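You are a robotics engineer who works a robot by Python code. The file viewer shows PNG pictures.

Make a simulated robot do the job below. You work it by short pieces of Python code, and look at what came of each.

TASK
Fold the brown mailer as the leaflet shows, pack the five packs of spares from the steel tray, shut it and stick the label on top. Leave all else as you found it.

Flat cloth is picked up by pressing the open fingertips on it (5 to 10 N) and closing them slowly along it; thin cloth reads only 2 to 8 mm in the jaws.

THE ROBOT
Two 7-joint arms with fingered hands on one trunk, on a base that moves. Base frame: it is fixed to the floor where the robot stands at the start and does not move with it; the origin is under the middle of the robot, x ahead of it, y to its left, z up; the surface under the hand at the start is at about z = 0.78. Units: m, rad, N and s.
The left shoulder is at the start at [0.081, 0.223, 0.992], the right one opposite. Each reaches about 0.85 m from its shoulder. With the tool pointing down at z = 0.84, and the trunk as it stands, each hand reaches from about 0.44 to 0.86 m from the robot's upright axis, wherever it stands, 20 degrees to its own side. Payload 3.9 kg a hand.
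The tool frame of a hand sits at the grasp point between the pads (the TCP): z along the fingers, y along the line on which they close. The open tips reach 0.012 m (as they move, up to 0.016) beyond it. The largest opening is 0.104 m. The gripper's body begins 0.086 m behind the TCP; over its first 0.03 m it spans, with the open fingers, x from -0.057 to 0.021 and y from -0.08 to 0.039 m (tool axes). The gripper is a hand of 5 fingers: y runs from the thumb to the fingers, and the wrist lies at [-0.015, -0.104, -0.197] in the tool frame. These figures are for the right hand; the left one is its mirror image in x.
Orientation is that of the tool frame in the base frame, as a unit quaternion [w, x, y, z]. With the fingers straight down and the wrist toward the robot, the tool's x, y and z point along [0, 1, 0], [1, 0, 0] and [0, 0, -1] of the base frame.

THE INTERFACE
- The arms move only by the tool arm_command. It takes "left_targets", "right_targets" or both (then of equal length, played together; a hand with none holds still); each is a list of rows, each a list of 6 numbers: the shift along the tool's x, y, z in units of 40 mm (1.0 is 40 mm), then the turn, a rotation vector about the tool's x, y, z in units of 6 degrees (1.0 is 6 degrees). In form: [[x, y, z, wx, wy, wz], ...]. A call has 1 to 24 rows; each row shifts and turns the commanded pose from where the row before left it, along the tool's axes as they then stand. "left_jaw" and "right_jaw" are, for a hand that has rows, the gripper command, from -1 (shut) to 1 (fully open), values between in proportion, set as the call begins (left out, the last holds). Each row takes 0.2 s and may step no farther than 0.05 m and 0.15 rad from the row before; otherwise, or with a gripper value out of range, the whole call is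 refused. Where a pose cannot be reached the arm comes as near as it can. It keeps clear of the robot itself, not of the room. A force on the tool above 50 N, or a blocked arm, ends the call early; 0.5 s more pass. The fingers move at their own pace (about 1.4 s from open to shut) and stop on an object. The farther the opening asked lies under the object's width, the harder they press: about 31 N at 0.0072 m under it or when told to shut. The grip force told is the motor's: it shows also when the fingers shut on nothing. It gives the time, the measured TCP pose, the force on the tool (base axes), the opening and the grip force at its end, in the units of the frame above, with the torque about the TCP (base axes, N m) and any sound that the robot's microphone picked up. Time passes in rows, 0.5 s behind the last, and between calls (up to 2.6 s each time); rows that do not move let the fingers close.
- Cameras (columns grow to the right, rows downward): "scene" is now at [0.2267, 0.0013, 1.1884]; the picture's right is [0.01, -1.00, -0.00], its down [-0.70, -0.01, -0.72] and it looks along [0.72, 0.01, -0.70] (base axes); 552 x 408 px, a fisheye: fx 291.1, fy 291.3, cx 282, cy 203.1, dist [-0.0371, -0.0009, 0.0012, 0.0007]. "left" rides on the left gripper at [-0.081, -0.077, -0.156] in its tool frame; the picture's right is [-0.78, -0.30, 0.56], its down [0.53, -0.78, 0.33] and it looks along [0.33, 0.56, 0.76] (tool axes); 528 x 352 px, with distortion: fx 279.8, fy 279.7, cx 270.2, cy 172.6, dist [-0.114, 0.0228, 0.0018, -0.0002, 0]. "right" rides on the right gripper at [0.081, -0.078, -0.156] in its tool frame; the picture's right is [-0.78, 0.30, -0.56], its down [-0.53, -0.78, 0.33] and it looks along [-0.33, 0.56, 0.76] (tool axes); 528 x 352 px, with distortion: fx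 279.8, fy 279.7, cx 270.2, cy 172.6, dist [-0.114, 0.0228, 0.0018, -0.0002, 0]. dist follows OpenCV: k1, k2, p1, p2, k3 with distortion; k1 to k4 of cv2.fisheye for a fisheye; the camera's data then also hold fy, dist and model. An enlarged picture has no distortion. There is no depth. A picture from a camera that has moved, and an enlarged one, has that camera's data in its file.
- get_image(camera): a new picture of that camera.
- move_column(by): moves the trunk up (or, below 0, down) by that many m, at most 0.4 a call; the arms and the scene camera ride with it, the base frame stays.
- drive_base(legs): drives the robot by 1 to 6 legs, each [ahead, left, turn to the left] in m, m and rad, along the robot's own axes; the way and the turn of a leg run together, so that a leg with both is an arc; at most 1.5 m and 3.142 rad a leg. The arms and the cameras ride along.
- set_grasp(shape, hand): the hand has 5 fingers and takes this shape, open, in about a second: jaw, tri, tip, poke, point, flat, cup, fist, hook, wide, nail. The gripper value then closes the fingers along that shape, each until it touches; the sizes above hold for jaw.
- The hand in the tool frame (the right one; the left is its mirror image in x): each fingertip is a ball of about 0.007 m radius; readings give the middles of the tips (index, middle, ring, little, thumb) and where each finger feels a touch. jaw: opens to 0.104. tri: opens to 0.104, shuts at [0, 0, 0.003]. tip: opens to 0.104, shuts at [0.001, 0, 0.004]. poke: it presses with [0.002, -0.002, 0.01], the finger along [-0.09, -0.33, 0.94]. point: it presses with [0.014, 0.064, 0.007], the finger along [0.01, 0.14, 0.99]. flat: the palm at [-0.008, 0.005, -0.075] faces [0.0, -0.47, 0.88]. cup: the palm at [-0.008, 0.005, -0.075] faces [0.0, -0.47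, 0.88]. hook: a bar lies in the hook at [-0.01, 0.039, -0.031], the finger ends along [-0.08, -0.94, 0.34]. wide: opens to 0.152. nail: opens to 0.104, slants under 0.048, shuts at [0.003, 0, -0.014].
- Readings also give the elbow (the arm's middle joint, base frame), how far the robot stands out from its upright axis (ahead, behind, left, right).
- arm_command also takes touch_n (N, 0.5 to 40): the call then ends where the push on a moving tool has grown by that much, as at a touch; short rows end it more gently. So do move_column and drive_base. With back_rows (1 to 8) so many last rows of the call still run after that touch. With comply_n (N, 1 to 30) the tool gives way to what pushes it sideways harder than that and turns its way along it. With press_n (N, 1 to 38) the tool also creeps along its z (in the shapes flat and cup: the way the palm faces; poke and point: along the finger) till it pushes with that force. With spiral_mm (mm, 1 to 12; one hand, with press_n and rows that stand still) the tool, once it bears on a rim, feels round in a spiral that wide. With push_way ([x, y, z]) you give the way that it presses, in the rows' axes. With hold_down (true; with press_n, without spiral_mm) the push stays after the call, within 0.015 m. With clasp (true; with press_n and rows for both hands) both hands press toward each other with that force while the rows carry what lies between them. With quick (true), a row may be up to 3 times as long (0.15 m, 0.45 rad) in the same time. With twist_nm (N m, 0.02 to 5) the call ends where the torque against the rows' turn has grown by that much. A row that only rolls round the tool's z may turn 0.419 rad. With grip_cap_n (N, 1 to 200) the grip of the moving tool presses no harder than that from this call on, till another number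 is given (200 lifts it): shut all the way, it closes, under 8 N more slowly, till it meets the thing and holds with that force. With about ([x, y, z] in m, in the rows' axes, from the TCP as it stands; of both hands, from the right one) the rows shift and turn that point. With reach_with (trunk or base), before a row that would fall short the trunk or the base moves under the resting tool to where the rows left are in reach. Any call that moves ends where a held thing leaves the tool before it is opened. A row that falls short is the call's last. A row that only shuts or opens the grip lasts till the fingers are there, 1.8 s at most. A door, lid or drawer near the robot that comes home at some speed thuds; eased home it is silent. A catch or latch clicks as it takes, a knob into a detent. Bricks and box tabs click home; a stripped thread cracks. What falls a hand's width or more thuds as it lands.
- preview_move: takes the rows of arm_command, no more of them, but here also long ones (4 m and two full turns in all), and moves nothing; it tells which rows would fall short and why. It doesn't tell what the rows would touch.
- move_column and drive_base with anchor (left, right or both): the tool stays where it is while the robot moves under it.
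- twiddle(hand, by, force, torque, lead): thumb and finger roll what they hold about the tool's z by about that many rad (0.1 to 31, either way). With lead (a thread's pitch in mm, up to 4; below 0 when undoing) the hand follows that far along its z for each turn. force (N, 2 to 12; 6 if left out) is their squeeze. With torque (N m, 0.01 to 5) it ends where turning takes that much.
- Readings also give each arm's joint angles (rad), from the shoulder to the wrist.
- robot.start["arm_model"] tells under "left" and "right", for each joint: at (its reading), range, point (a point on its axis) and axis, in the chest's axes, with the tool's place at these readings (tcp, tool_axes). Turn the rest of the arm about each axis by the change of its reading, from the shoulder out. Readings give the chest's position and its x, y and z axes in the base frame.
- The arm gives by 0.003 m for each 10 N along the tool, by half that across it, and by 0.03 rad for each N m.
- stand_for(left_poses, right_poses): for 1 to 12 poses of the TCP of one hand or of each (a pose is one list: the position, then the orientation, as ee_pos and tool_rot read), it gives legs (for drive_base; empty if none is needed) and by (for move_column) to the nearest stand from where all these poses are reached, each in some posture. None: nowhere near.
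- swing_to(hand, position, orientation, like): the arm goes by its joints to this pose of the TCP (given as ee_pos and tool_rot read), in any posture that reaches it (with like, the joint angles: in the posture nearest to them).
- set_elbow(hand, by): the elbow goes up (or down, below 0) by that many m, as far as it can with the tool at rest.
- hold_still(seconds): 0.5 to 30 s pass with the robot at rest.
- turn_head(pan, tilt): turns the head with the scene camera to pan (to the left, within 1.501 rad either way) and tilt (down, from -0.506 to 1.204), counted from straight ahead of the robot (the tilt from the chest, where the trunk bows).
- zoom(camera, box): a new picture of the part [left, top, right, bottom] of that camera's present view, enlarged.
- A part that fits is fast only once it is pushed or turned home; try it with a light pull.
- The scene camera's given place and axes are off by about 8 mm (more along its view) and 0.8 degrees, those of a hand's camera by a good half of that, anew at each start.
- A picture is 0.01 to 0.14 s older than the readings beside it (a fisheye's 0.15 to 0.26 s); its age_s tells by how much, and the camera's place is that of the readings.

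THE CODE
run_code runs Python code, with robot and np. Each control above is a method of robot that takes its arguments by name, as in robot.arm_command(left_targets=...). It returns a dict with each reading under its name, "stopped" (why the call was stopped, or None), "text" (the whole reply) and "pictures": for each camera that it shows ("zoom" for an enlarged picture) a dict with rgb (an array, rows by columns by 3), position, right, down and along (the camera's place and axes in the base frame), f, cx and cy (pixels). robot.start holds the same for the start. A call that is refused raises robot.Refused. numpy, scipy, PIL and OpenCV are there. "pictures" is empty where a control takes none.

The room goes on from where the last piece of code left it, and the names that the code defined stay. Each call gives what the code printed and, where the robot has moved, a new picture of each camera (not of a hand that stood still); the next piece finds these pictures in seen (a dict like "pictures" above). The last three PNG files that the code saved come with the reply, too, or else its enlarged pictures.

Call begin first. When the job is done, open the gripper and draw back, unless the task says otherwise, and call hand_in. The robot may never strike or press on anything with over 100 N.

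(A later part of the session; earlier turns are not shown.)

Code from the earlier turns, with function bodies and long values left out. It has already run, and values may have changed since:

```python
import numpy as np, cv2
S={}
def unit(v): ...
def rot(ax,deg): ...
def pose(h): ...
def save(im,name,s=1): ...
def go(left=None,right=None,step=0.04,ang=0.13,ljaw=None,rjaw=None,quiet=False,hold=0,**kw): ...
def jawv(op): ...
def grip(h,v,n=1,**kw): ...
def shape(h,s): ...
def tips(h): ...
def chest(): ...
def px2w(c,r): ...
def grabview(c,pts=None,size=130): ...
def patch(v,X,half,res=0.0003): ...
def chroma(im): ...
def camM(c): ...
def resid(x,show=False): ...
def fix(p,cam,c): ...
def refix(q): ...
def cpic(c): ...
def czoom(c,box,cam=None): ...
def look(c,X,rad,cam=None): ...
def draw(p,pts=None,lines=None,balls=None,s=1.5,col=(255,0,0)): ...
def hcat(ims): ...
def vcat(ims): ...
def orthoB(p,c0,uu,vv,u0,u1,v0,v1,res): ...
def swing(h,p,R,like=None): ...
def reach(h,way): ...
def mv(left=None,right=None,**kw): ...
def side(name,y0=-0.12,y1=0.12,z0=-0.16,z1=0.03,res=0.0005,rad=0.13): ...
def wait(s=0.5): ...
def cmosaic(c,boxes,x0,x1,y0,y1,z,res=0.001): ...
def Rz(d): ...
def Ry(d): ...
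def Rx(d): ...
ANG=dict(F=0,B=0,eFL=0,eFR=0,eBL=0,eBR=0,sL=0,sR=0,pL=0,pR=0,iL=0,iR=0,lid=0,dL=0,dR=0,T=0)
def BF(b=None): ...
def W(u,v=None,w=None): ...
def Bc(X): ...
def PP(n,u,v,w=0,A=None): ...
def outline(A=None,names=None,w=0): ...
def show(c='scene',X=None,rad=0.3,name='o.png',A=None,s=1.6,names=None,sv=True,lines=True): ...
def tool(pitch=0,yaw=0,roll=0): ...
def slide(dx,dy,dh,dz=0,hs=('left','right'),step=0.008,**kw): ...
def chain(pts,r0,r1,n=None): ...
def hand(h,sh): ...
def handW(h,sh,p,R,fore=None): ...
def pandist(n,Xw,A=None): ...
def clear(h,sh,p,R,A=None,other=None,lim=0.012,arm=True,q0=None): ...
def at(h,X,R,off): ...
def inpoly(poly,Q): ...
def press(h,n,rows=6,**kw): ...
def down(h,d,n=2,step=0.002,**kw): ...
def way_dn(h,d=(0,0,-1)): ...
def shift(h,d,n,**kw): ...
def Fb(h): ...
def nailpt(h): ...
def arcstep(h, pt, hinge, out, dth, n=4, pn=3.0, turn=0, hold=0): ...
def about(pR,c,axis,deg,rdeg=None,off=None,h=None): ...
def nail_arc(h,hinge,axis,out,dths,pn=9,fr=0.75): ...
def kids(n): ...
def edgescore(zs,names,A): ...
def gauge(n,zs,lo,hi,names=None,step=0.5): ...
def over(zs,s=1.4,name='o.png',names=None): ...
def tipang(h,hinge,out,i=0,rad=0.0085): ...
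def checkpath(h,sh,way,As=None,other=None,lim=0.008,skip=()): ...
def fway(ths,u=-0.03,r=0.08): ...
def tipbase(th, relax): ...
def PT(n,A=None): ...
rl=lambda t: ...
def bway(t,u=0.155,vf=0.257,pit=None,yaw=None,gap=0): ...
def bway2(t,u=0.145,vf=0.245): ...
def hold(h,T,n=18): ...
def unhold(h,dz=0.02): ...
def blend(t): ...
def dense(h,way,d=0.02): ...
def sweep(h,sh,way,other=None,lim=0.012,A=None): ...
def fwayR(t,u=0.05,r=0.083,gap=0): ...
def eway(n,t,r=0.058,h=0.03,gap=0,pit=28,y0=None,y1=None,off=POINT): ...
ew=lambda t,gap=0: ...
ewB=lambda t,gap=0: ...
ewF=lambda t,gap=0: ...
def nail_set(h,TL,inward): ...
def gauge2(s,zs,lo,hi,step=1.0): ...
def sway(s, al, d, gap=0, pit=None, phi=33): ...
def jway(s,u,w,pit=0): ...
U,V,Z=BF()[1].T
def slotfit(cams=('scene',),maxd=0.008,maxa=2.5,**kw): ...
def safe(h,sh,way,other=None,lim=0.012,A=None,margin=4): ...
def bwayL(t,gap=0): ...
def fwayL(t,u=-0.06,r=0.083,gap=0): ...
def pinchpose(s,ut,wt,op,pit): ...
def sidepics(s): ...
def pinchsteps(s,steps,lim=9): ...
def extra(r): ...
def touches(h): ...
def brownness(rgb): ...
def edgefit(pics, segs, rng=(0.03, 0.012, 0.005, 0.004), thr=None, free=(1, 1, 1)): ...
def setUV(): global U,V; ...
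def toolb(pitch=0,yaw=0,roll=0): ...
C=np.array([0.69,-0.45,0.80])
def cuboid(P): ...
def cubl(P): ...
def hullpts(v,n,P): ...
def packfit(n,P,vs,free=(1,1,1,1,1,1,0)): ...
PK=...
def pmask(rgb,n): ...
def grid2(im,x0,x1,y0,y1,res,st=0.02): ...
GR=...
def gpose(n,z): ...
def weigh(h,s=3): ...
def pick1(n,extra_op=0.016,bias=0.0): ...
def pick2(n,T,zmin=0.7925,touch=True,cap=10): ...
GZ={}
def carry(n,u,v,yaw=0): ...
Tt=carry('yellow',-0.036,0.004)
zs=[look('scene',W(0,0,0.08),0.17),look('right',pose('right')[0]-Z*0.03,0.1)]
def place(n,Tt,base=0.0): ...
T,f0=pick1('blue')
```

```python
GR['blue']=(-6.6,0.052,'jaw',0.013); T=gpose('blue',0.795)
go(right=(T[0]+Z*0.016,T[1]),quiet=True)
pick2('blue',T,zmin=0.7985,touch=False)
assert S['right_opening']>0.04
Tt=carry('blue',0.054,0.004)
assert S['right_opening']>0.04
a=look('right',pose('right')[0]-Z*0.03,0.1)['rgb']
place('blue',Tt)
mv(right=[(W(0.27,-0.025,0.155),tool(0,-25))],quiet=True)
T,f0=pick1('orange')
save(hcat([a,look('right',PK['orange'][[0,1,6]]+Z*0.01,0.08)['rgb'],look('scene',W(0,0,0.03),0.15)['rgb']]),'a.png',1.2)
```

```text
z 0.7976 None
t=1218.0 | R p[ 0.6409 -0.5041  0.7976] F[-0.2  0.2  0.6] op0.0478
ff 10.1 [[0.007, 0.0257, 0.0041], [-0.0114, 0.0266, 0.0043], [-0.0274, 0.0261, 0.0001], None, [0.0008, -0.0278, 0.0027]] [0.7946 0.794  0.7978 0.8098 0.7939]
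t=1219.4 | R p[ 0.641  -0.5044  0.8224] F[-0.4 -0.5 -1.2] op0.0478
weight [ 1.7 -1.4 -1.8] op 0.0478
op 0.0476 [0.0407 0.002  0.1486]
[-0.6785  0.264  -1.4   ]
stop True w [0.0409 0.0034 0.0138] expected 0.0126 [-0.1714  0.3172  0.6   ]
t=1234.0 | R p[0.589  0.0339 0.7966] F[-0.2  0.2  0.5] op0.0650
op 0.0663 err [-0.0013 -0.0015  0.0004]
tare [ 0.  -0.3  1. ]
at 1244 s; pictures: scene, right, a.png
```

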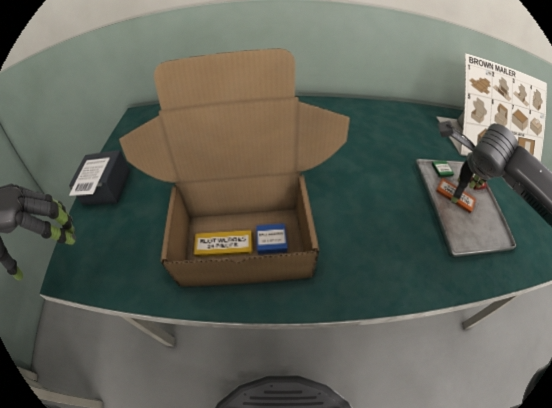

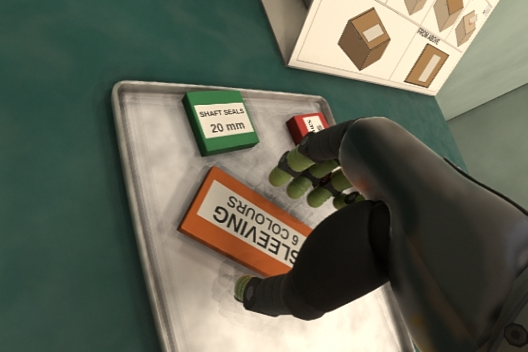

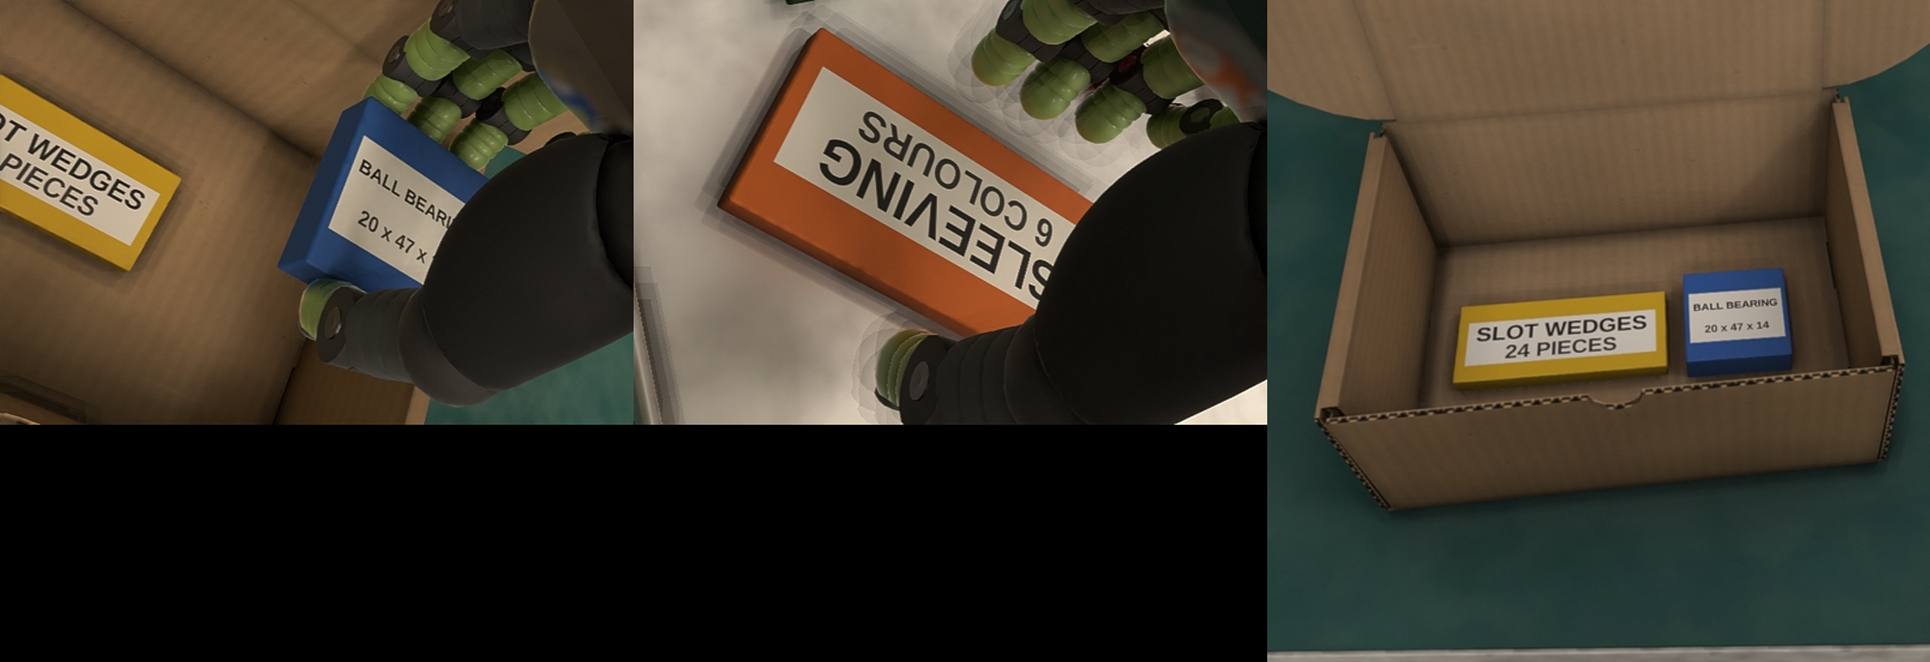

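```python
pick2('orange',T)
assert S['right_opening']>0.036
Tt=carry('orange',-0.037,0.004)
assert S['right_opening']>0.036
a=look('right',pose('right')[0]-Z*0.03,0.1)['rgb']
place('orange',Tt,base=0.0115)
mv(right=[(W(0.27,-0.025,0.155),tool(0,-5))],quiet=True)
shape('right','tip'); wait(0.5)
T,f0=pick1('red',extra_op=0.014,bias=-0.003)
print(tips('right'))
save(hcat([a,look('right',PK['red'][[0,1,6]]+Z*0.01,0.08)['rgb'],look('scene',W(0,0,0.03),0.15)['rgb']]),'a.png',1.2)
```

```text
stop z 0.7963 True [-1.1, -0.6, 0.2] [[0.006, 0.0258, 0.0039], [-0.011, 0.0255, 0.0043], [-0.0274, 0.0261, 0.0], None, [-0.0004, -0.0279, 0.0026]]
t=1247.6 | R p[ 0.6995 -0.4151  0.7974] F[0.1 0.6 0.4] op0.0646
t=1249.3 | R p[ 0.7    -0.4153  0.7979] F[ 0.7 -0.7  1.8] op0.0424
ff 9.9 [[0.0065, 0.0227, 0.0046], [-0.011, 0.0232, 0.0038], [-0.0277, 0.0219, 0.0038], None, [0.0013, -0.0267, 0.0034]] [0.7935 0.7936 0.7979 0.8103 0.7952]
t=1250.7 | R p[ 0.6994 -0.4159  0.8229] F[ 0.6 -0.1 -0.1] op0.0422
weight [ 0.8 -0.1 -1.1] op 0.0422
op 0.0423 [-0.0443  0.0028  0.1471]
[0.345  0.4701 0.4   ]
stop True w [-0.0448  0.0024  0.0297] expected 0.0244 [ 1.1833 -1.3153  6.4   ]
Traceback (most recent call last):
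  File "code142", line 6, in <module>
    place('orange',Tt,base=0.0115)
    ~~~~~^^^^^^^^^^^^^^^^^^^^^^^^^
  File "code140", line 6, in place
    if pose('right')[0][2]>P[2]+0.004: raise RuntimeError('early')
                                       ^^^^^^^^^^^^^^^^^^^^^^^^^^^
RuntimeError: early
at 1263 s; pictures: scene, right, 1428_zoom.png
```

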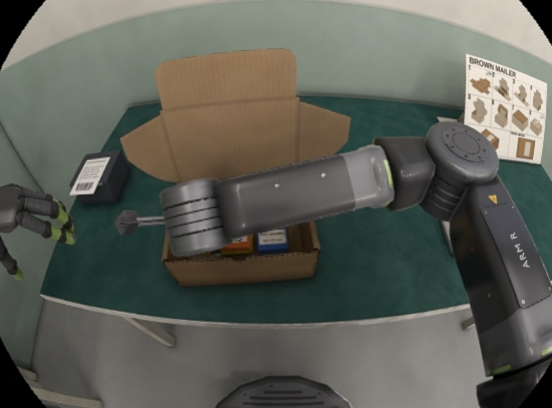

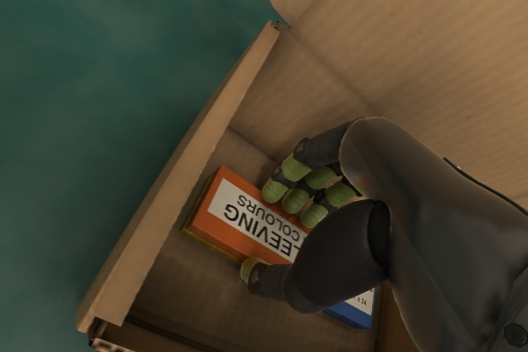

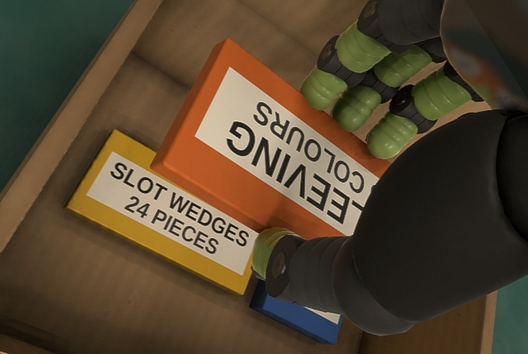

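```python
a=look('right',pose('right')[0],0.07)['rgb']
shift('right',Z*0.0005,1)
grip('right',jawv(0.061),4)
p,R=pose('right'); go(right=[(p+Z*0.02,R)],step=0.007,quiet=True); go(right=(Tt[0]-V*0.005,R),step=0.025,quiet=True)
mv(right=[(W(0.27,-0.025,0.155),tool(0,-5))],quiet=True)
shape('right','tip'); wait(0.5)
T,f0=pick1('red',extra_op=0.014,bias=-0.003)
print(tips('right'))
save(hcat([a,look('right',PK['red'][[0,1,6]]+Z*0.01,0.08)['rgb'],look('scene',W(0,0,0.03),0.15)['rgb']]),'a.png',1.2)
```

```text
t=1263.5 | R p[0.5801 0.1192 0.813 ] F[-1.2 -1.1  5.4] op0.0384
t=1266.3 | R p[0.5811 0.1185 0.8115] F[-0.7 -0.6 -0.1] op0.0606
t=1272.3 | R p[ 0.5833 -0.1946  0.9374] F[ 0.4  0.  -0.7] op0.1014
op 0.0816 err [-0.0008  0.0002 -0.0029]
tare [-0.7 -0.2 -0.9]
[[ 0.7974 -0.5064  0.8041]
 [ 0.7484 -0.5223  0.855 ]
 [ 0.7468 -0.5381  0.8635]
 [ 0.7483 -0.5502  0.8702]
 [ 0.7017 -0.5186  0.8051]]
at 1280 s; pictures: scene, right, a.png
```

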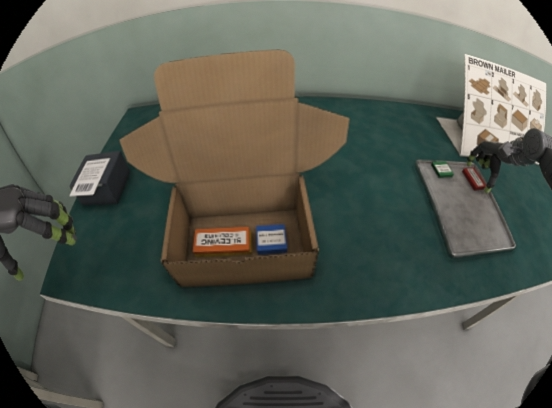

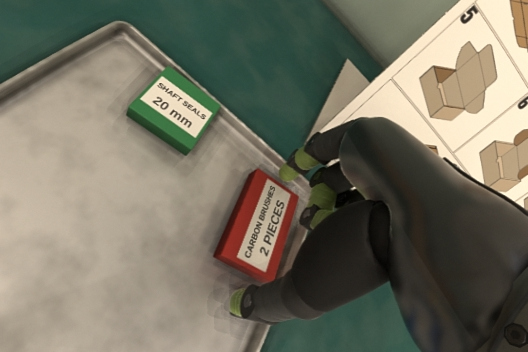

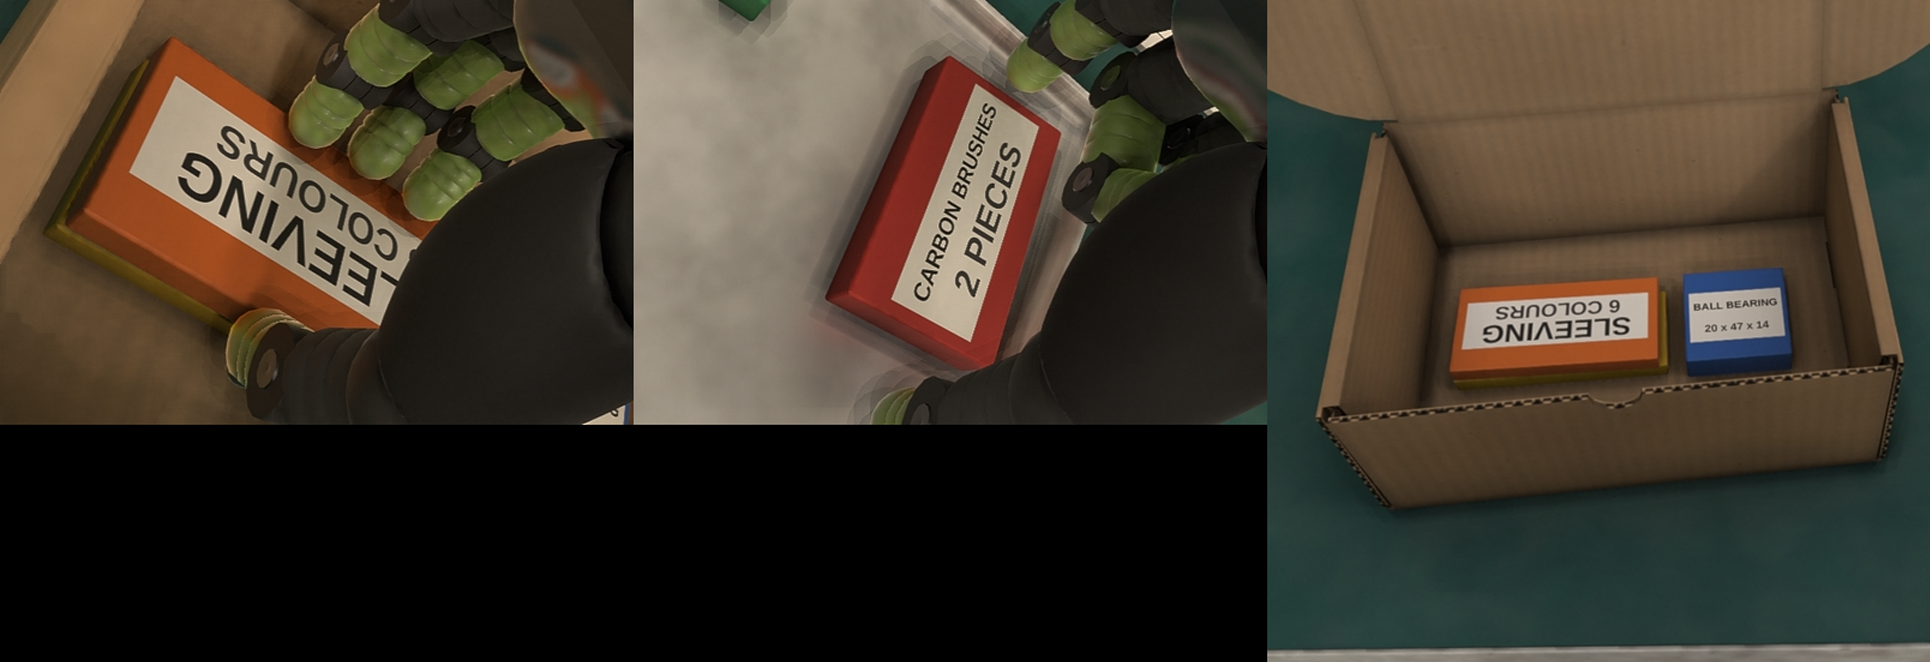

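```python
print(clear('right','tip82',W(-0.034,0.002,0.04),tool(0,88),A=ANG,lim=0.02))
T=(T[0]+T[1][:,1]*0.0012,T[1])
pick2('red',T,zmin=0.7965,touch=False,cap=8)
assert S['right_opening']>0.058
Tt=carry('red',-0.034,0.002,yaw=88)
assert S['right_opening']>0.058
save(hcat([look('right',pose('right')[0]-Z*0.03,0.1)['rgb'],look('scene',W(0,0,0.08),0.17)['rgb']]),'a.png',1.2)
```

```text
({}, array([ 1.628 ,  0.2451, -1.4492,  1.5953,  1.647 , -1.0469, -0.339 ]))
z 0.7992 None
t=1283.7 | R p[ 0.7519 -0.5123  0.7991] F[-0.9 -0.3  0.4] op0.0655
ff 8.3 [[0.0006, 0.0331, 0.0041], None, None, None, [0.0003, -0.0371, 0.0029]] [0.7949 0.8564 0.8628 0.8686 0.7962]
t=1285.1 | R p[ 0.7526 -0.5117  0.8238] F[ 0.2  0.7 -1.2] op0.0655
weight [ 0.2 -0.3  0.3] op 0.0655
op 0.065 [-0.0349 -0.0008  0.1448]
at 1295 s; pictures: scene, right, a.png
```

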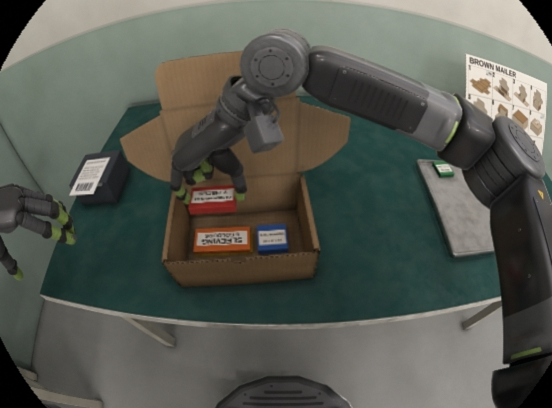

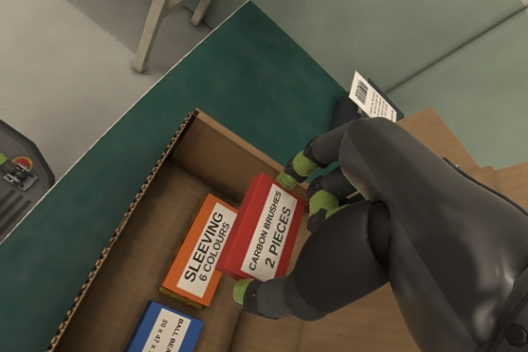

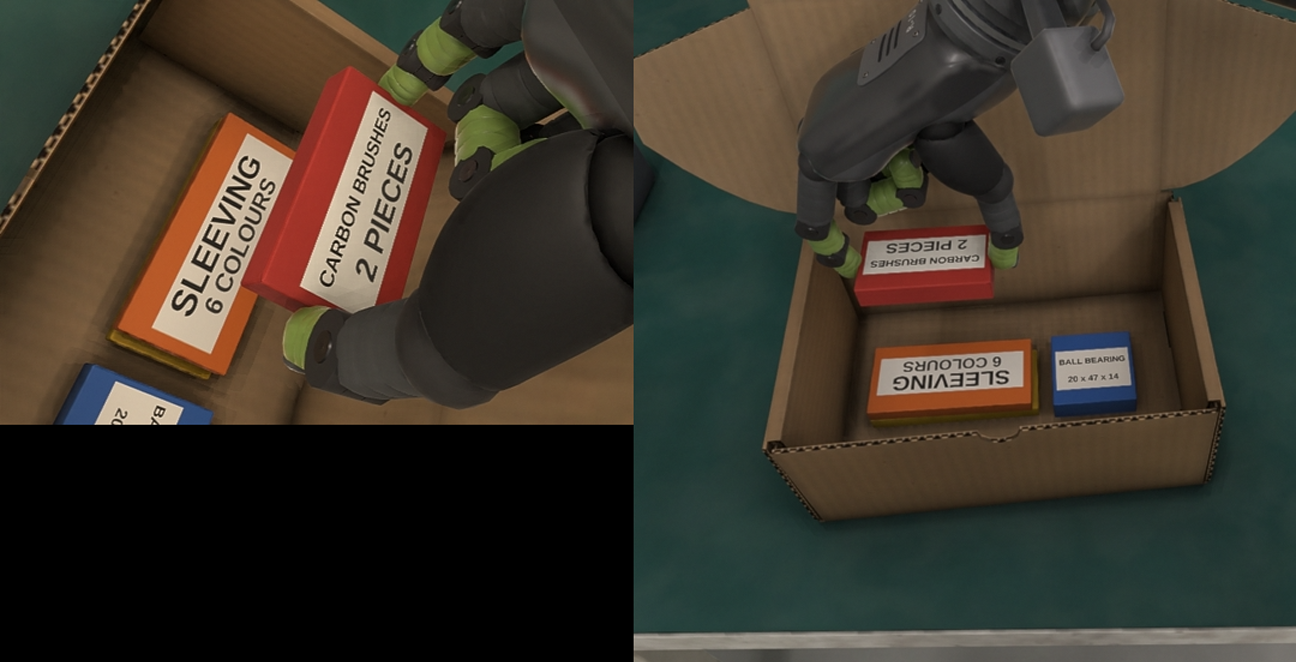

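```python
Tt=(Tt[0]+V*0.002,Tt[1])
place('red',Tt,base=0.027)
mv(right=[(W(0.10,-0.02,0.155),tool(0,60)),(W(0.27,-0.025,0.155),tool(0,-5)),(np.array([0.70,-0.33,0.92]),toolb(0,-60))],quiet=True)
T,f0=pick1('green',extra_op=0.016)
print(tips('right'))
save(hcat([look('right',PK['green'][[0,1,6]]+Z*0.01,0.08)['rgb'],look('scene',W(0,0,0.03),0.15)['rgb']]),'a.png',1.2)
```

```text
[ 0.4979 -0.0463 -1.1   ]
stop False w [-0.0332  0.0036  0.0356] expected 0.0411 [ 0.7248  0.2339 -0.4   ]
t=1301.0 | R p[0.5824 0.1078 0.8187] F[-1.2 -0.7  1.2] op0.0799
op 0.062 err [-0.0003 -0.0005  0.    ]
tare [ 0.  -0.7 -0.2]
[[ 0.7873 -0.4544  0.8073]
 [ 0.774  -0.4135  0.8586]
 [ 0.7577 -0.4117  0.8674]
 [ 0.7475 -0.4113  0.8742]
 [ 0.7795 -0.3772  0.8083]]
at 1314 s; pictures: scene, right, a.png
```

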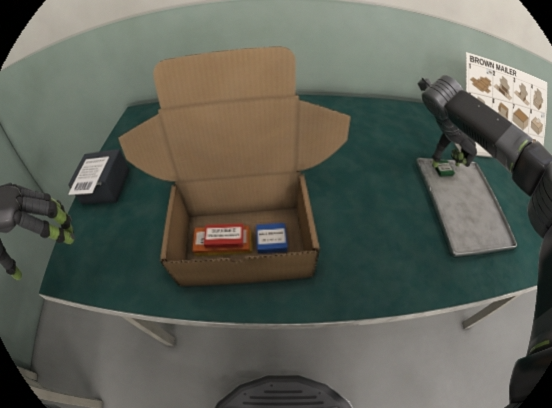

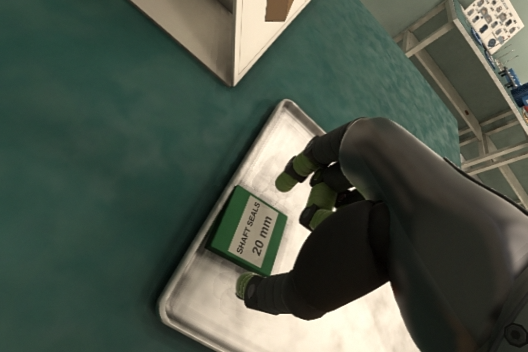

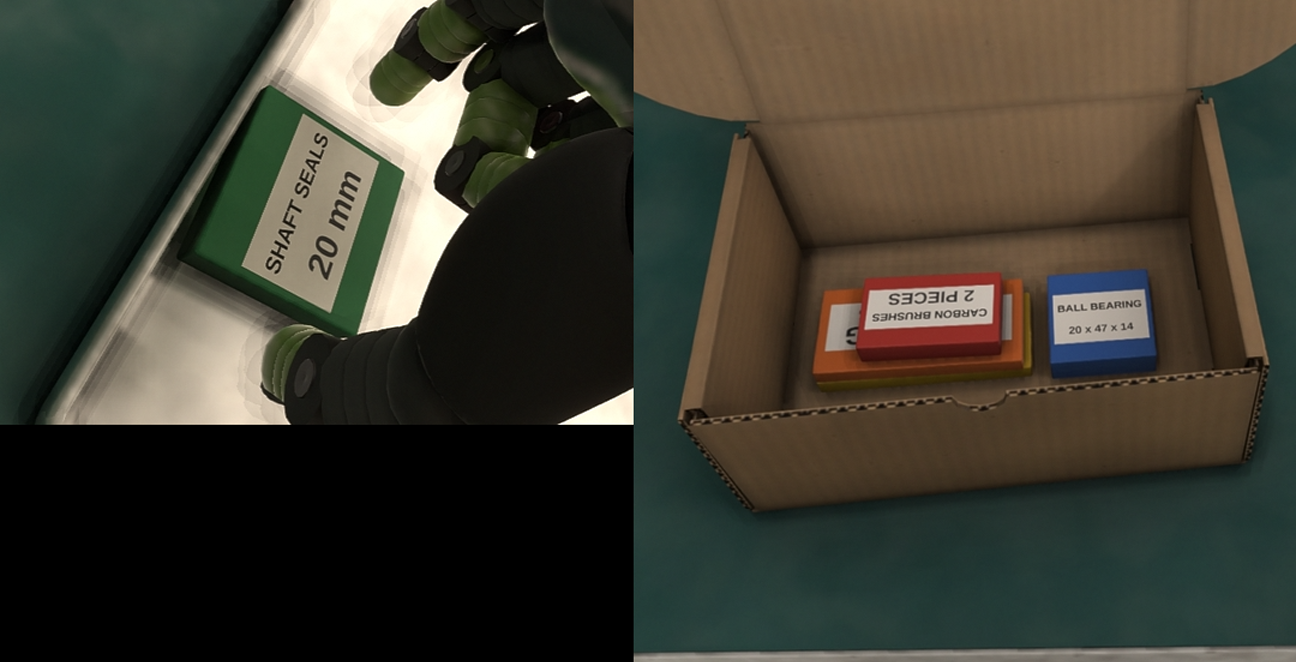

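```python
print(clear('right','tip58',W(0.049,0.004,0.03),tool(0,0),A=ANG,lim=0.02))
pick2('green',T,zmin=0.7945,touch=True,cap=8)
assert S['right_opening']>0.038
p,R=pose('right'); mv(right=[(np.r_[p[:2],0.88],R),(np.array([0.68,-0.33,0.92]),toolb(0,-40))],step=0.03,quiet=True)
Tt=carry('green',0.049,0.004,yaw=0)
assert S['right_opening']>0.038
a=look('right',pose('right')[0]-Z*0.03,0.1)['rgb']
place('green',Tt,base=0.019)
mv(right=[(W(0.27,-0.06,0.17),tool(0,30))],quiet=True,hold=1)
save(hcat([a,look('scene',W(0,0,0.03),0.15)['rgb'],look('scene',C,0.19)['rgb']]),'a.png',1.2)
```

```text
({'base:f0': 19.3, 'eFR:f3': 16.8, 'eBR:f3': 14.4, 'sR:f3': 14.2, 'pR:f3': 9.1, 'pR:palm': 16.0, 'iR:f3': 7.7, 'iR:palm': 16.1}, array([ 1.8499,  0.2888, -1.7189,  2.0201,  0.9436, -1.4885,  1.7065]))
stop z 0.7967 True [0.2, 1.0, 0.9] [[0.0035, 0.0413, 0.0128], None, None, None, None]
t=1317.1 | R p[ 0.7835 -0.4164  0.7969] F[-0.5 -0.2  0.3] op0.0620
t=1319.4 | R p[ 0.7835 -0.4164  0.797 ] F[0.1 0.2 0.7] op0.0424
ff 7.8 [[-0.0001, 0.0228, 0.0037], None, None, None, [-0.0008, -0.0248, 0.0027]] [0.793  0.8543 0.8614 0.8667 0.794 ]
t=1320.8 | R p[ 0.7838 -0.4154  0.8224] F[ 0.2  0.5 -0.1] op0.0424
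weight [0.1 0.4 0.9] op 0.0424
op 0.0421 [0.0489 0.006  0.1493]
[ 0.4979 -0.0463  0.3   ]
stop True w [0.0489 0.0028 0.0296] expected 0.0310 [0.8058 0.0255 2.6   ]
t=1336.0 | R p[0.5893 0.026  0.8122] F[-0.1  0.6  0.6] op0.0577
at 1340 s; pictures: scene, right, a.png
```

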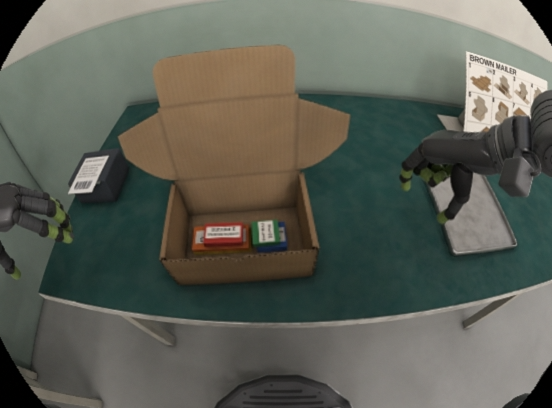

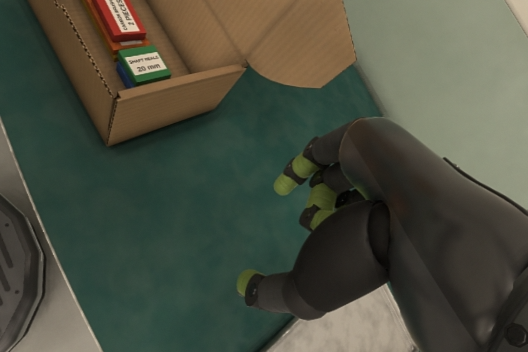

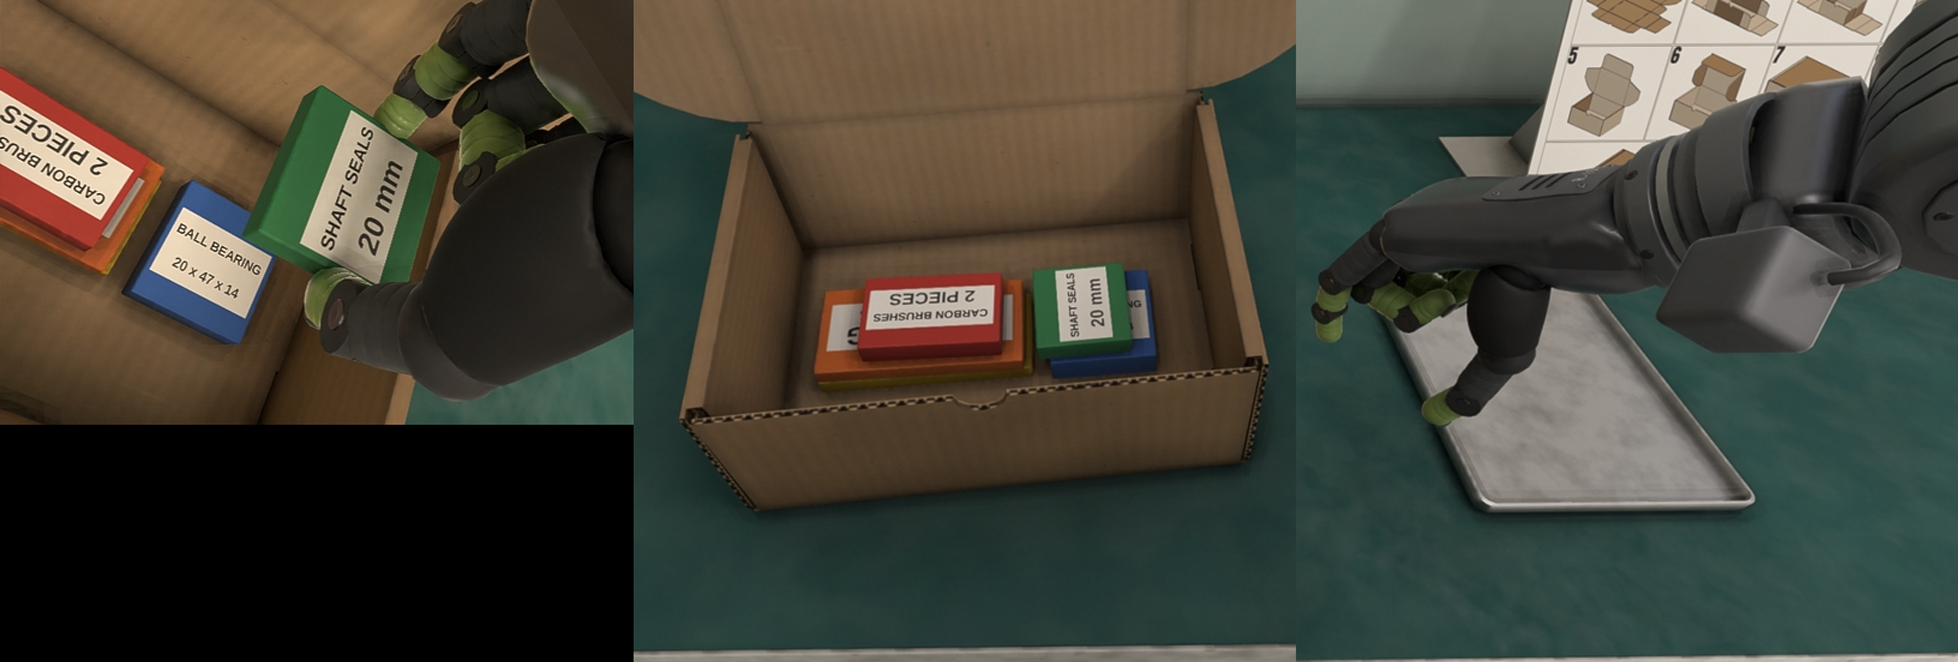

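```python
shape('right','jaw')
segsB=[((-0.11,-0.0795,-0.002),(0.11,-0.0795,-0.002),(0,-1,0))]
zs=[look('scene',W(0,0.08,0.2),0.24),look('scene',W(0,0,0.04),0.17),look('left',W(-0.05,0.05,0.15),0.2),look('right',W(0.1,0.03,0.08),0.15)]
gauge('B',zs[:1]+zs[2:3],80,92,names=['lid','T','dL','dR'])
over(zs,s=1.1)
def ppinch(h,n,uf,vf,A,zd,lead=0,ax=None):
    Rp,t=PT(n,A); M=BF()[1]@Rp; z=M@unit([zd[0],zd[1],0]); y=-M[:,2]; R=np.array([np.cross(y,z),y,z]).T
    if lead: R=rot(M@np.array(ax,float),lead)@R
    return at(h,PP(n,uf,vf,-0.0015,A),R,(0,0,0.003))
def tuckway(ph,u=0.04,vf=0.386,lead=None,h='right',A0={}):
    A={**ANG,**A0,'T':ph}; lead=np.interp(ph,[0,30,100],[20,15,-15]) if lead is None else lead
    return ppinch(h,'T',u,vf,A,(0,-1),lead,(1,0,0)),A
def flapway(s,dl,uf=0.176,vf=0.266,lead=None,tilt=15,A0={}):
    n='dR' if s>0 else 'dL'; h='right' if s>0 else 'left'; A={**ANG,**A0,n:dl}; lead=np.interp(dl,[0,25,92],[25,20,-15]) if lead is None else lead
    return ppinch(h,n,s*uf,vf,A,(-s*np.cos(np.radians(tilt)),-np.sin(np.radians(tilt))),lead,(0,-s,0)),A
q=None
for ph in (0,20,40,60,80,100):
    T,A=tuckway(ph); o,q=clear('right','jaw3',*T,A=A,q0=q,lim=0.008); print(ph,T[0],np.round(T[1][:,2],2),o,np.round(q,2))
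for s,h in ((1,'right'),(-1,'left')):
    q=None
    for dl in (0,20,45,70,92):
        T,A=flapway(s,dl,A0={'T':72}); o,q=clear(h,'jaw3',*T,A=A,q0=q,lim=0.008); print(dl,T[0],np.round(T[1][:,2],2),o,np.round(q,2))
```

```text
t=1341.2 | R p[ 0.5453 -0.1997  0.9514] F[ 1.   0.1 -0.3] op0.0962
gauge B 86.5 score 68.67 next 19.73 at 82.0
0 [0.6797 0.0433 1.0933] [ 0.28  0.03 -0.96] {'T:f0': -4.0, 'T:f3': -4.7, 'T:f1': -3.1, 'T:thumb': 0.4, 'T:f2': -3.3} [ 2.31  0.23 -1.51  1.61  1.21 -1.49  1.31]
20 [0.6566 0.0412 1.0904] [ 0.54  0.05 -0.84] {'T:f0': -3.1, 'T:f3': -4.0, 'T:f1': -3.0, 'T:thumb': 0.6, 'T:f2': -3.0} [ 2.36  0.28 -1.6   1.93  0.92 -1.51  1.61]
40 [0.6359 0.0393 1.0798] [ 0.73  0.07 -0.68] {'T:f0': -1.6, 'T:f3': -2.6, 'T:f1': -2.9, 'T:thumb': 0.8, 'T:f2': -2.5} [ 2.37  0.26 -1.71  2.13  0.64 -1.64  1.85]
60 [0.6201 0.0378 1.063 ] [ 0.85  0.08 -0.52] {'T:f0': -0.9, 'T:f3': -0.3, 'T:f1': -2.8, 'T:thumb': 1.0, 'T:f2': -2.0} [ 2.35  0.19 -1.84  2.25  0.4  -1.82  2.01]
80 [0.6109 0.0369 1.0417] [ 0.94  0.09 -0.34] {'T:f0': -1.1, 'T:f3': 1.8, 'T:f1': -2.8, 'T:thumb': 0.9, 'T:f2': -1.6} [ 2.48 -0.03 -2.14  2.28  0.34 -1.97  2.38]
100 [0.6093 0.0368 1.0186] [ 0.98  0.09 -0.15] {'IK': 0.018, 'T:f0': -1.4, 'T:f3': 3.8, 'T:f1': -3.0, 'T:thumb': 0.7, 'T:f2': -1.3} [ 2.67 -0.37 -2.43  2.24  0.53 -1.98  2.86]
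0 [ 0.6849 -0.0954  0.9715] [ 0.31  0.91 -0.28] {'dR:f0': -5.0, 'dR:f3': 6.8, 'dR:f1': -4.5, 'dR:thumb': 0.1, 'dR:f2': -6.7} [ 1.54  1.07 -1.34  2.17  0.54 -0.62  2.45]
20 [ 0.6605 -0.0931  0.973 ] [ 0.55  0.78 -0.3 ] {'dR:f0': -3.9, 'dR:f3': 6.8, 'dR:f1': -4.1, 'dR:thumb': 0.4, 'dR:f2': -5.8} [ 1.47  0.96 -1.26  2.38  0.3  -1.17  2.69]
45 [ 0.6337 -0.0791  0.9745] [ 0.71  0.63 -0.31] {'dR:f0': -0.9, 'dR:f3': 6.9, 'dR:f1': -3.3, 'dR:thumb': 0.9, 'dR:f2': -3.6} [ 1.49  0.71 -1.31  2.47  0.18 -1.72  2.8 ]
70 [ 0.6152 -0.0551  0.9755] [ 0.83  0.46 -0.31] {'IK': 0.024, 'dR:f2': -1.3, 'dR:f1': -2.6, 'dR:thumb': 1.0, 'dR:f0': -1.1} [ 1.64  0.54 -1.47  2.43  0.2  -1.98  2.97]
92 [ 0.6085 -0.0293  0.9758] [ 0.9   0.3  -0.32] {'IK': 0.071, 'dR:f2': 0.5, 'dR:f1': -2.3, 'dR:thumb': 0.7, 'dR:f0': -1.8} [ 1.62  0.47 -1.47  2.33  0.17 -1.98  2.97]
0 [0.6518 0.2603 0.9715] [ 0.47 -0.84 -0.28] {'dL:f0': -5.0, 'dL:f3': 6.8, 'dL:f1': -4.5, 'dL:thumb': 0.1, 'dL:f2': -6.7} [ 1.45  1.56 -1.28  2.24  0.68 -0.38  2.35]
20 [0.6283 0.2535 0.973 ] [ 0.68 -0.67 -0.3 ] {'IK': 0.002, 'dL:f0': -3.9, 'dL:f3': 6.8, 'dL:f1': -4.1, 'dL:thumb': 0.4, 'dL:f2': -5.8} [ 1.43  1.52 -1.25  2.48  0.33 -0.89  2.76]
45 [0.6045 0.2348 0.9745] [ 0.82 -0.49 -0.31] {'IK': 0.048, 'dL:f0': -0.9, 'dL:f3': 6.9, 'dL:f1': -3.3, 'dL:thumb': 0.9, 'dL:f2': -3.6} [ 1.19  1.2  -0.89  2.48  0.36 -1.42  2.67]
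70 [0.5907 0.2079 0.9755] [ 0.9  -0.3  -0.31] {'IK': 0.052, 'dL:f2': -1.3, 'dL:f1': -2.6, 'dL:thumb': 1.0, 'dL:f0': -1.1} [ 1.66  0.88 -1.42  2.48  0.32 -1.98  2.97]
92 [0.589  0.1813 0.9758] [ 0.94 -0.13 -0.32] {'IK': 0.072, 'dL:f2': 0.5, 'dL:f1': -2.3, 'dL:thumb': 0.7, 'dL:f0': -1.8} [ 1.61  0.87 -1.41  2.48  0.24 -1.98  2.97]
at 1342 s; pictures: scene, right
```

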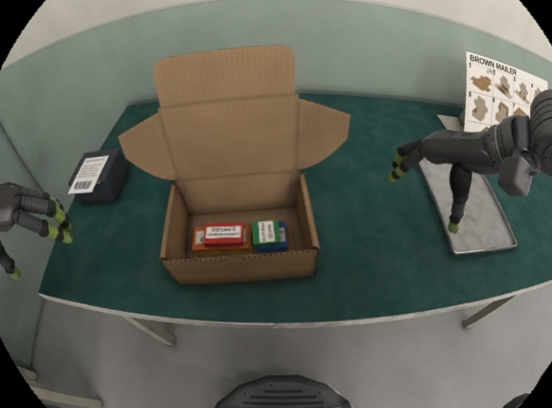

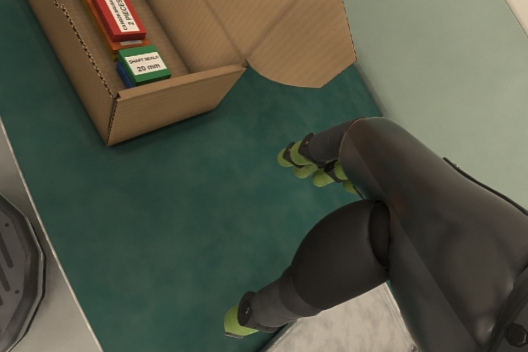

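```python
def fingeroff(op): return (-0.011,op/2+0.007,0.004)
def fpush(s,dl,gap=0,op=0.06,uf=0.181,vf=0.249,A0={},rotd=None):
    n='dR' if s>0 else 'dL'; h='right' if s>0 else 'left'; A={**ANG,**A0,n:dl}
    rd=np.interp(dl,[0,30,92],[8,25,45]) if rotd is None else rotd
    R=ppinch(h,n,s*uf,vf,{**A,n:rd},(-s*np.cos(np.radians(8)),-np.sin(np.radians(8))))[1]
    return at(h,PP(n,s*uf,vf,-0.0105-gap,A),R,fingeroff(op)),A
def corner(s,A,dl=91,op=0.06,r=0.108,ov=0.012,gapb=0,gapf=0):
    # fingers behind the lid, thumb on the outer face of the dust flap; lid flat coords
    h='right' if s>0 else 'left'; Rp,t=PT('lid',A); M=BF()[1]@Rp; D=op+0.014
    f=np.array([s*(0.1075-ov),0,-0.0105-gapb]); c,sn=np.cos(np.radians(dl)),np.sin(np.radians(dl))
    th=lambda hh: np.array([s*(0.1075+hh*c+(0.0085+gapf)*sn),0,-0.0015+hh*sn-(0.0085+gapf)*c])
    hs=np.linspace(0.01,0.1,901); hh=hs[np.argmin([abs(np.linalg.norm(th(x)-f)-D) for x in hs])]; tb=th(hh)
    y=unit(f-tb); x=np.array([0,s,0.]); z=np.cross(x,y); R=M@np.array([x,y,z]).T
    X=PP('lid',(f[0]+tb[0])/2,0.172+r,(f[2]+tb[2])/2,A)
    return at(h,X,R,(0,0,0.003)),hh
def wallhold(s,v=-0.048): return (W(s*0.1155,v,0.055),tool(0,s*85))
def vstand(dx,dy,dh,dz=0):
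    c,C_=chest(); b=np.array([0.131,0.0015,0]); return {'chest position':list(b+[dx,dy,dz]+Rz(dh)@(c-b)),'chest axes':(Rz(dh)@C_).T.tolist()}
keep={k:S[k] for k in ('chest position','chest axes')}
S.update(vstand(-0.12,0.02,5.3))
flt=lambda o,sk:{k:v for k,v in o.items() if k.split(':')[0] not in sk}
try:
    q=None
    for ph in (0,30,60,80,100):
        T,A=tuckway(ph,u=0.05); o,q=clear('right','jaw3',*T,A=A,q0=q,lim=0.012,other=('jaw8',*wallhold(-1))); print('tuck',ph,flt(o,['T']),np.round(q,2))
    for s,h in ((1,'right'),(-1,'left')):
        o,q=clear(h,'jaw8',*wallhold(s),A={**ANG,'T':72,'dR':57,'dL':57},lim=0.015); print('hold',h,{k:v for k,v in o.items() if k[0] not in 'esip'},np.round(q,2))
        q=None
        for dl in (0,20,45,70,92):
            T,A=fpush(s,dl,A0={'T':72}); o,q=clear(h,'jaw60',*T,A=A,q0=q,lim=0.01,other=('jaw8',*wallhold(-s))); print(h,dl,o,np.round(q,2))
        q=None
        for ld in (0,20,40,55):
            A={**ANG,'T':72,'dR':91,'dL':91,'lid':ld,'B':88}; T,hh=corner(s,A); o,q=clear(h,'jaw60',*T,A=A,q0=q,lim=0.01); print(h,'lid',ld,round(hh,3),o,np.round(q,2))
finally: S.update(keep)
```

```text
tuck 0 {} [ 2.21  0.31 -1.53  1.3   1.14 -1.34  1.03]
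tuck 30 {} [ 2.21  0.47 -1.67  1.82  0.61 -1.34  1.52]
tuck 60 {} [ 2.13  0.49 -1.8   2.05  0.15 -1.52  1.77]
tuck 80 {} [ 2.05  0.46 -1.93  2.09 -0.17 -1.65  1.88]
tuck 100 {} [ 1.95  0.41 -2.06  2.02 -0.48 -1.78  1.97]
hold right {'dR:palm': 12.8} [ 1.75  0.75 -1.52  1.6   1.98 -1.1  -0.73]
right 0 {'dR:f1': 0.5, 'dR:f2': -0.4, 'dR:f0': 0.4} [ 1.5   1.06 -1.33  1.63  2.39 -0.29  0.56]
right 20 {'dR:f1': 0.5, 'dR:f2': 0.6, 'dR:f0': 0.2} [ 2.16  1.08 -2.2   1.91  2.51  0.22  0.71]
right 45 {'dR:f1': 0.5, 'dR:f2': 2.2, 'dR:f0': -0.3} [ 2.43  0.93 -2.52  2.15  2.83  0.65  0.6 ]
right 70 {'IK': 0.026, 'dR:f1': 0.5, 'dR:f2': 3.9, 'dR:f0': -0.9} [ 2.38  0.81 -2.54  2.25  2.83  0.98  0.65]
right 92 {'IK': 0.023, 'dR:f1': 0.5, 'dR:f2': 5.1, 'dR:f0': -1.2} [ 0.52 -0.37 -0.19  2.3   2.83  1.26 -1.8 ]
right lid 0 0.062 {'lid:f1': 0.2, 'lid:f2': 1.3, 'lid:f0': 0.0, 'lid:f3': 7.0, 'dR:f0': 5.1, 'dR:f3': 8.2, 'dR:f1': 7.4, 'dR:thumb': 0.5, 'dR:f2': 5.4} [ 1.46  0.77 -1.21  1.27  2.8  -0.75  0.14]
right lid 20 0.062 {'lid:f1': 0.2, 'lid:f2': 1.3, 'lid:f0': 0.0, 'lid:f3': 7.0, 'dR:f0': 5.1, 'dR:f3': 8.2, 'dR:f1': 7.4, 'dR:thumb': 0.5, 'dR:f2': 5.4} [ 1.26  0.8  -1.02  1.4   2.83 -0.73 -0.27]
right lid 40 0.062 {'lid:f1': 0.2, 'lid:f2': 1.3, 'lid:f0': 0.0, 'lid:f3': 7.0, 'dR:f0': 5.1, 'dR:f3': 8.2, 'dR:f1': 7.4, 'dR:thumb': 0.5, 'dR:f2': 5.4} [ 1.05  0.77 -0.82  1.44  2.83 -0.81 -0.68]
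right lid 55 0.062 {'lid:f1': 0.2, 'lid:f2': 1.3, 'lid:f0': 0.0, 'lid:f3': 7.0, 'sR:thumb': 7.7, 'pR:thumb': 6.1, 'iR:thumb': 7.8, 'dR:f0': 5.1, 'dR:f3': 8.2, 'dR:f1': 7.4, 'dR:thumb': 0.5, 'dR:f2': 5.4} [ 0.95  0.71 -0.71  1.41  2.81 -0.93 -0.97]
hold left {'dL:palm': 12.8} [ 1.64  0.75 -1.36  1.6   1.88 -1.18 -0.7 ]
left 0 {'dL:f1': 0.5, 'dL:f2': -0.4, 'dL:f0': 0.4} [ 1.54  1.07 -1.39  1.63  2.47 -0.28  0.5 ]
left 20 {'dL:f1': 0.5, 'dL:f2': 0.6, 'dL:f0': 0.2} [ 2.15  1.09 -2.17  1.91  2.56  0.21  0.65]
left 45 {'dL:f1': 0.5, 'dL:f2': 2.2, 'dL:f0': -0.3} [ 2.44  0.93 -2.53  2.15  2.83  0.65  0.59]
left 70 {'IK': 0.026, 'dL:f1': 0.5, 'dL:f2': 3.9, 'dL:f0': -0.9} [ 2.38  0.82 -2.54  2.25  2.83  0.98  0.64]
left 92 {'IK': 0.023, 'dL:f1': 0.5, 'dL:f2': 5.1, 'dL:f0': -1.2} [ 0.52 -0.37 -0.18  2.3   2.83  1.27 -1.81]
left lid 0 0.062 {'lid:f1': 0.2, 'lid:f2': 1.3, 'lid:f0': 0.0, 'lid:f3': 7.0, 'dL:f0': 5.1, 'dL:f3': 8.2, 'dL:f1': 7.4, 'dL:thumb': 0.5, 'dL:f2': 5.4} [ 1.45  0.78 -1.2   1.27  2.79 -0.75  0.15]
left lid 20 0.062 {'lid:f1': 0.2, 'lid:f2': 1.3, 'lid:f0': 0.0, 'lid:f3': 7.0, 'dL:f0': 5.1, 'dL:f3': 8.2, 'dL:f1': 7.4, 'dL:thumb': 0.5, 'dL:f2': 5.4} [ 1.25  0.81 -1.    1.4   2.82 -0.73 -0.27]
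left lid 40 0.062 {'lid:f1': 0.2, 'lid:f2': 1.3, 'lid:f0': 0.0, 'lid:f3': 7.0, 'dL:f0': 5.1, 'dL:f3': 8.2, 'dL:f1': 7.4, 'dL:thumb': 0.5, 'dL:f2': 5.4} [ 1.05  0.78 -0.82  1.44  2.83 -0.81 -0.68]
left lid 55 0.062 {'lid:f1': 0.2, 'lid:f2': 1.3, 'lid:f0': 0.0, 'lid:f3': 7.0, 'sL:thumb': 7.7, 'pL:thumb': 6.1, 'iL:thumb': 7.8, 'dL:f0': 5.1, 'dL:f3': 8.2, 'dL:f1': 7.4, 'dL:thumb': 0.5, 'dL:f2': 5.4} [ 0.95  0.72 -0.72  1.41  2.82 -0.93 -0.98]
at 1342 s; pictures: none, as the robot has not moved
```

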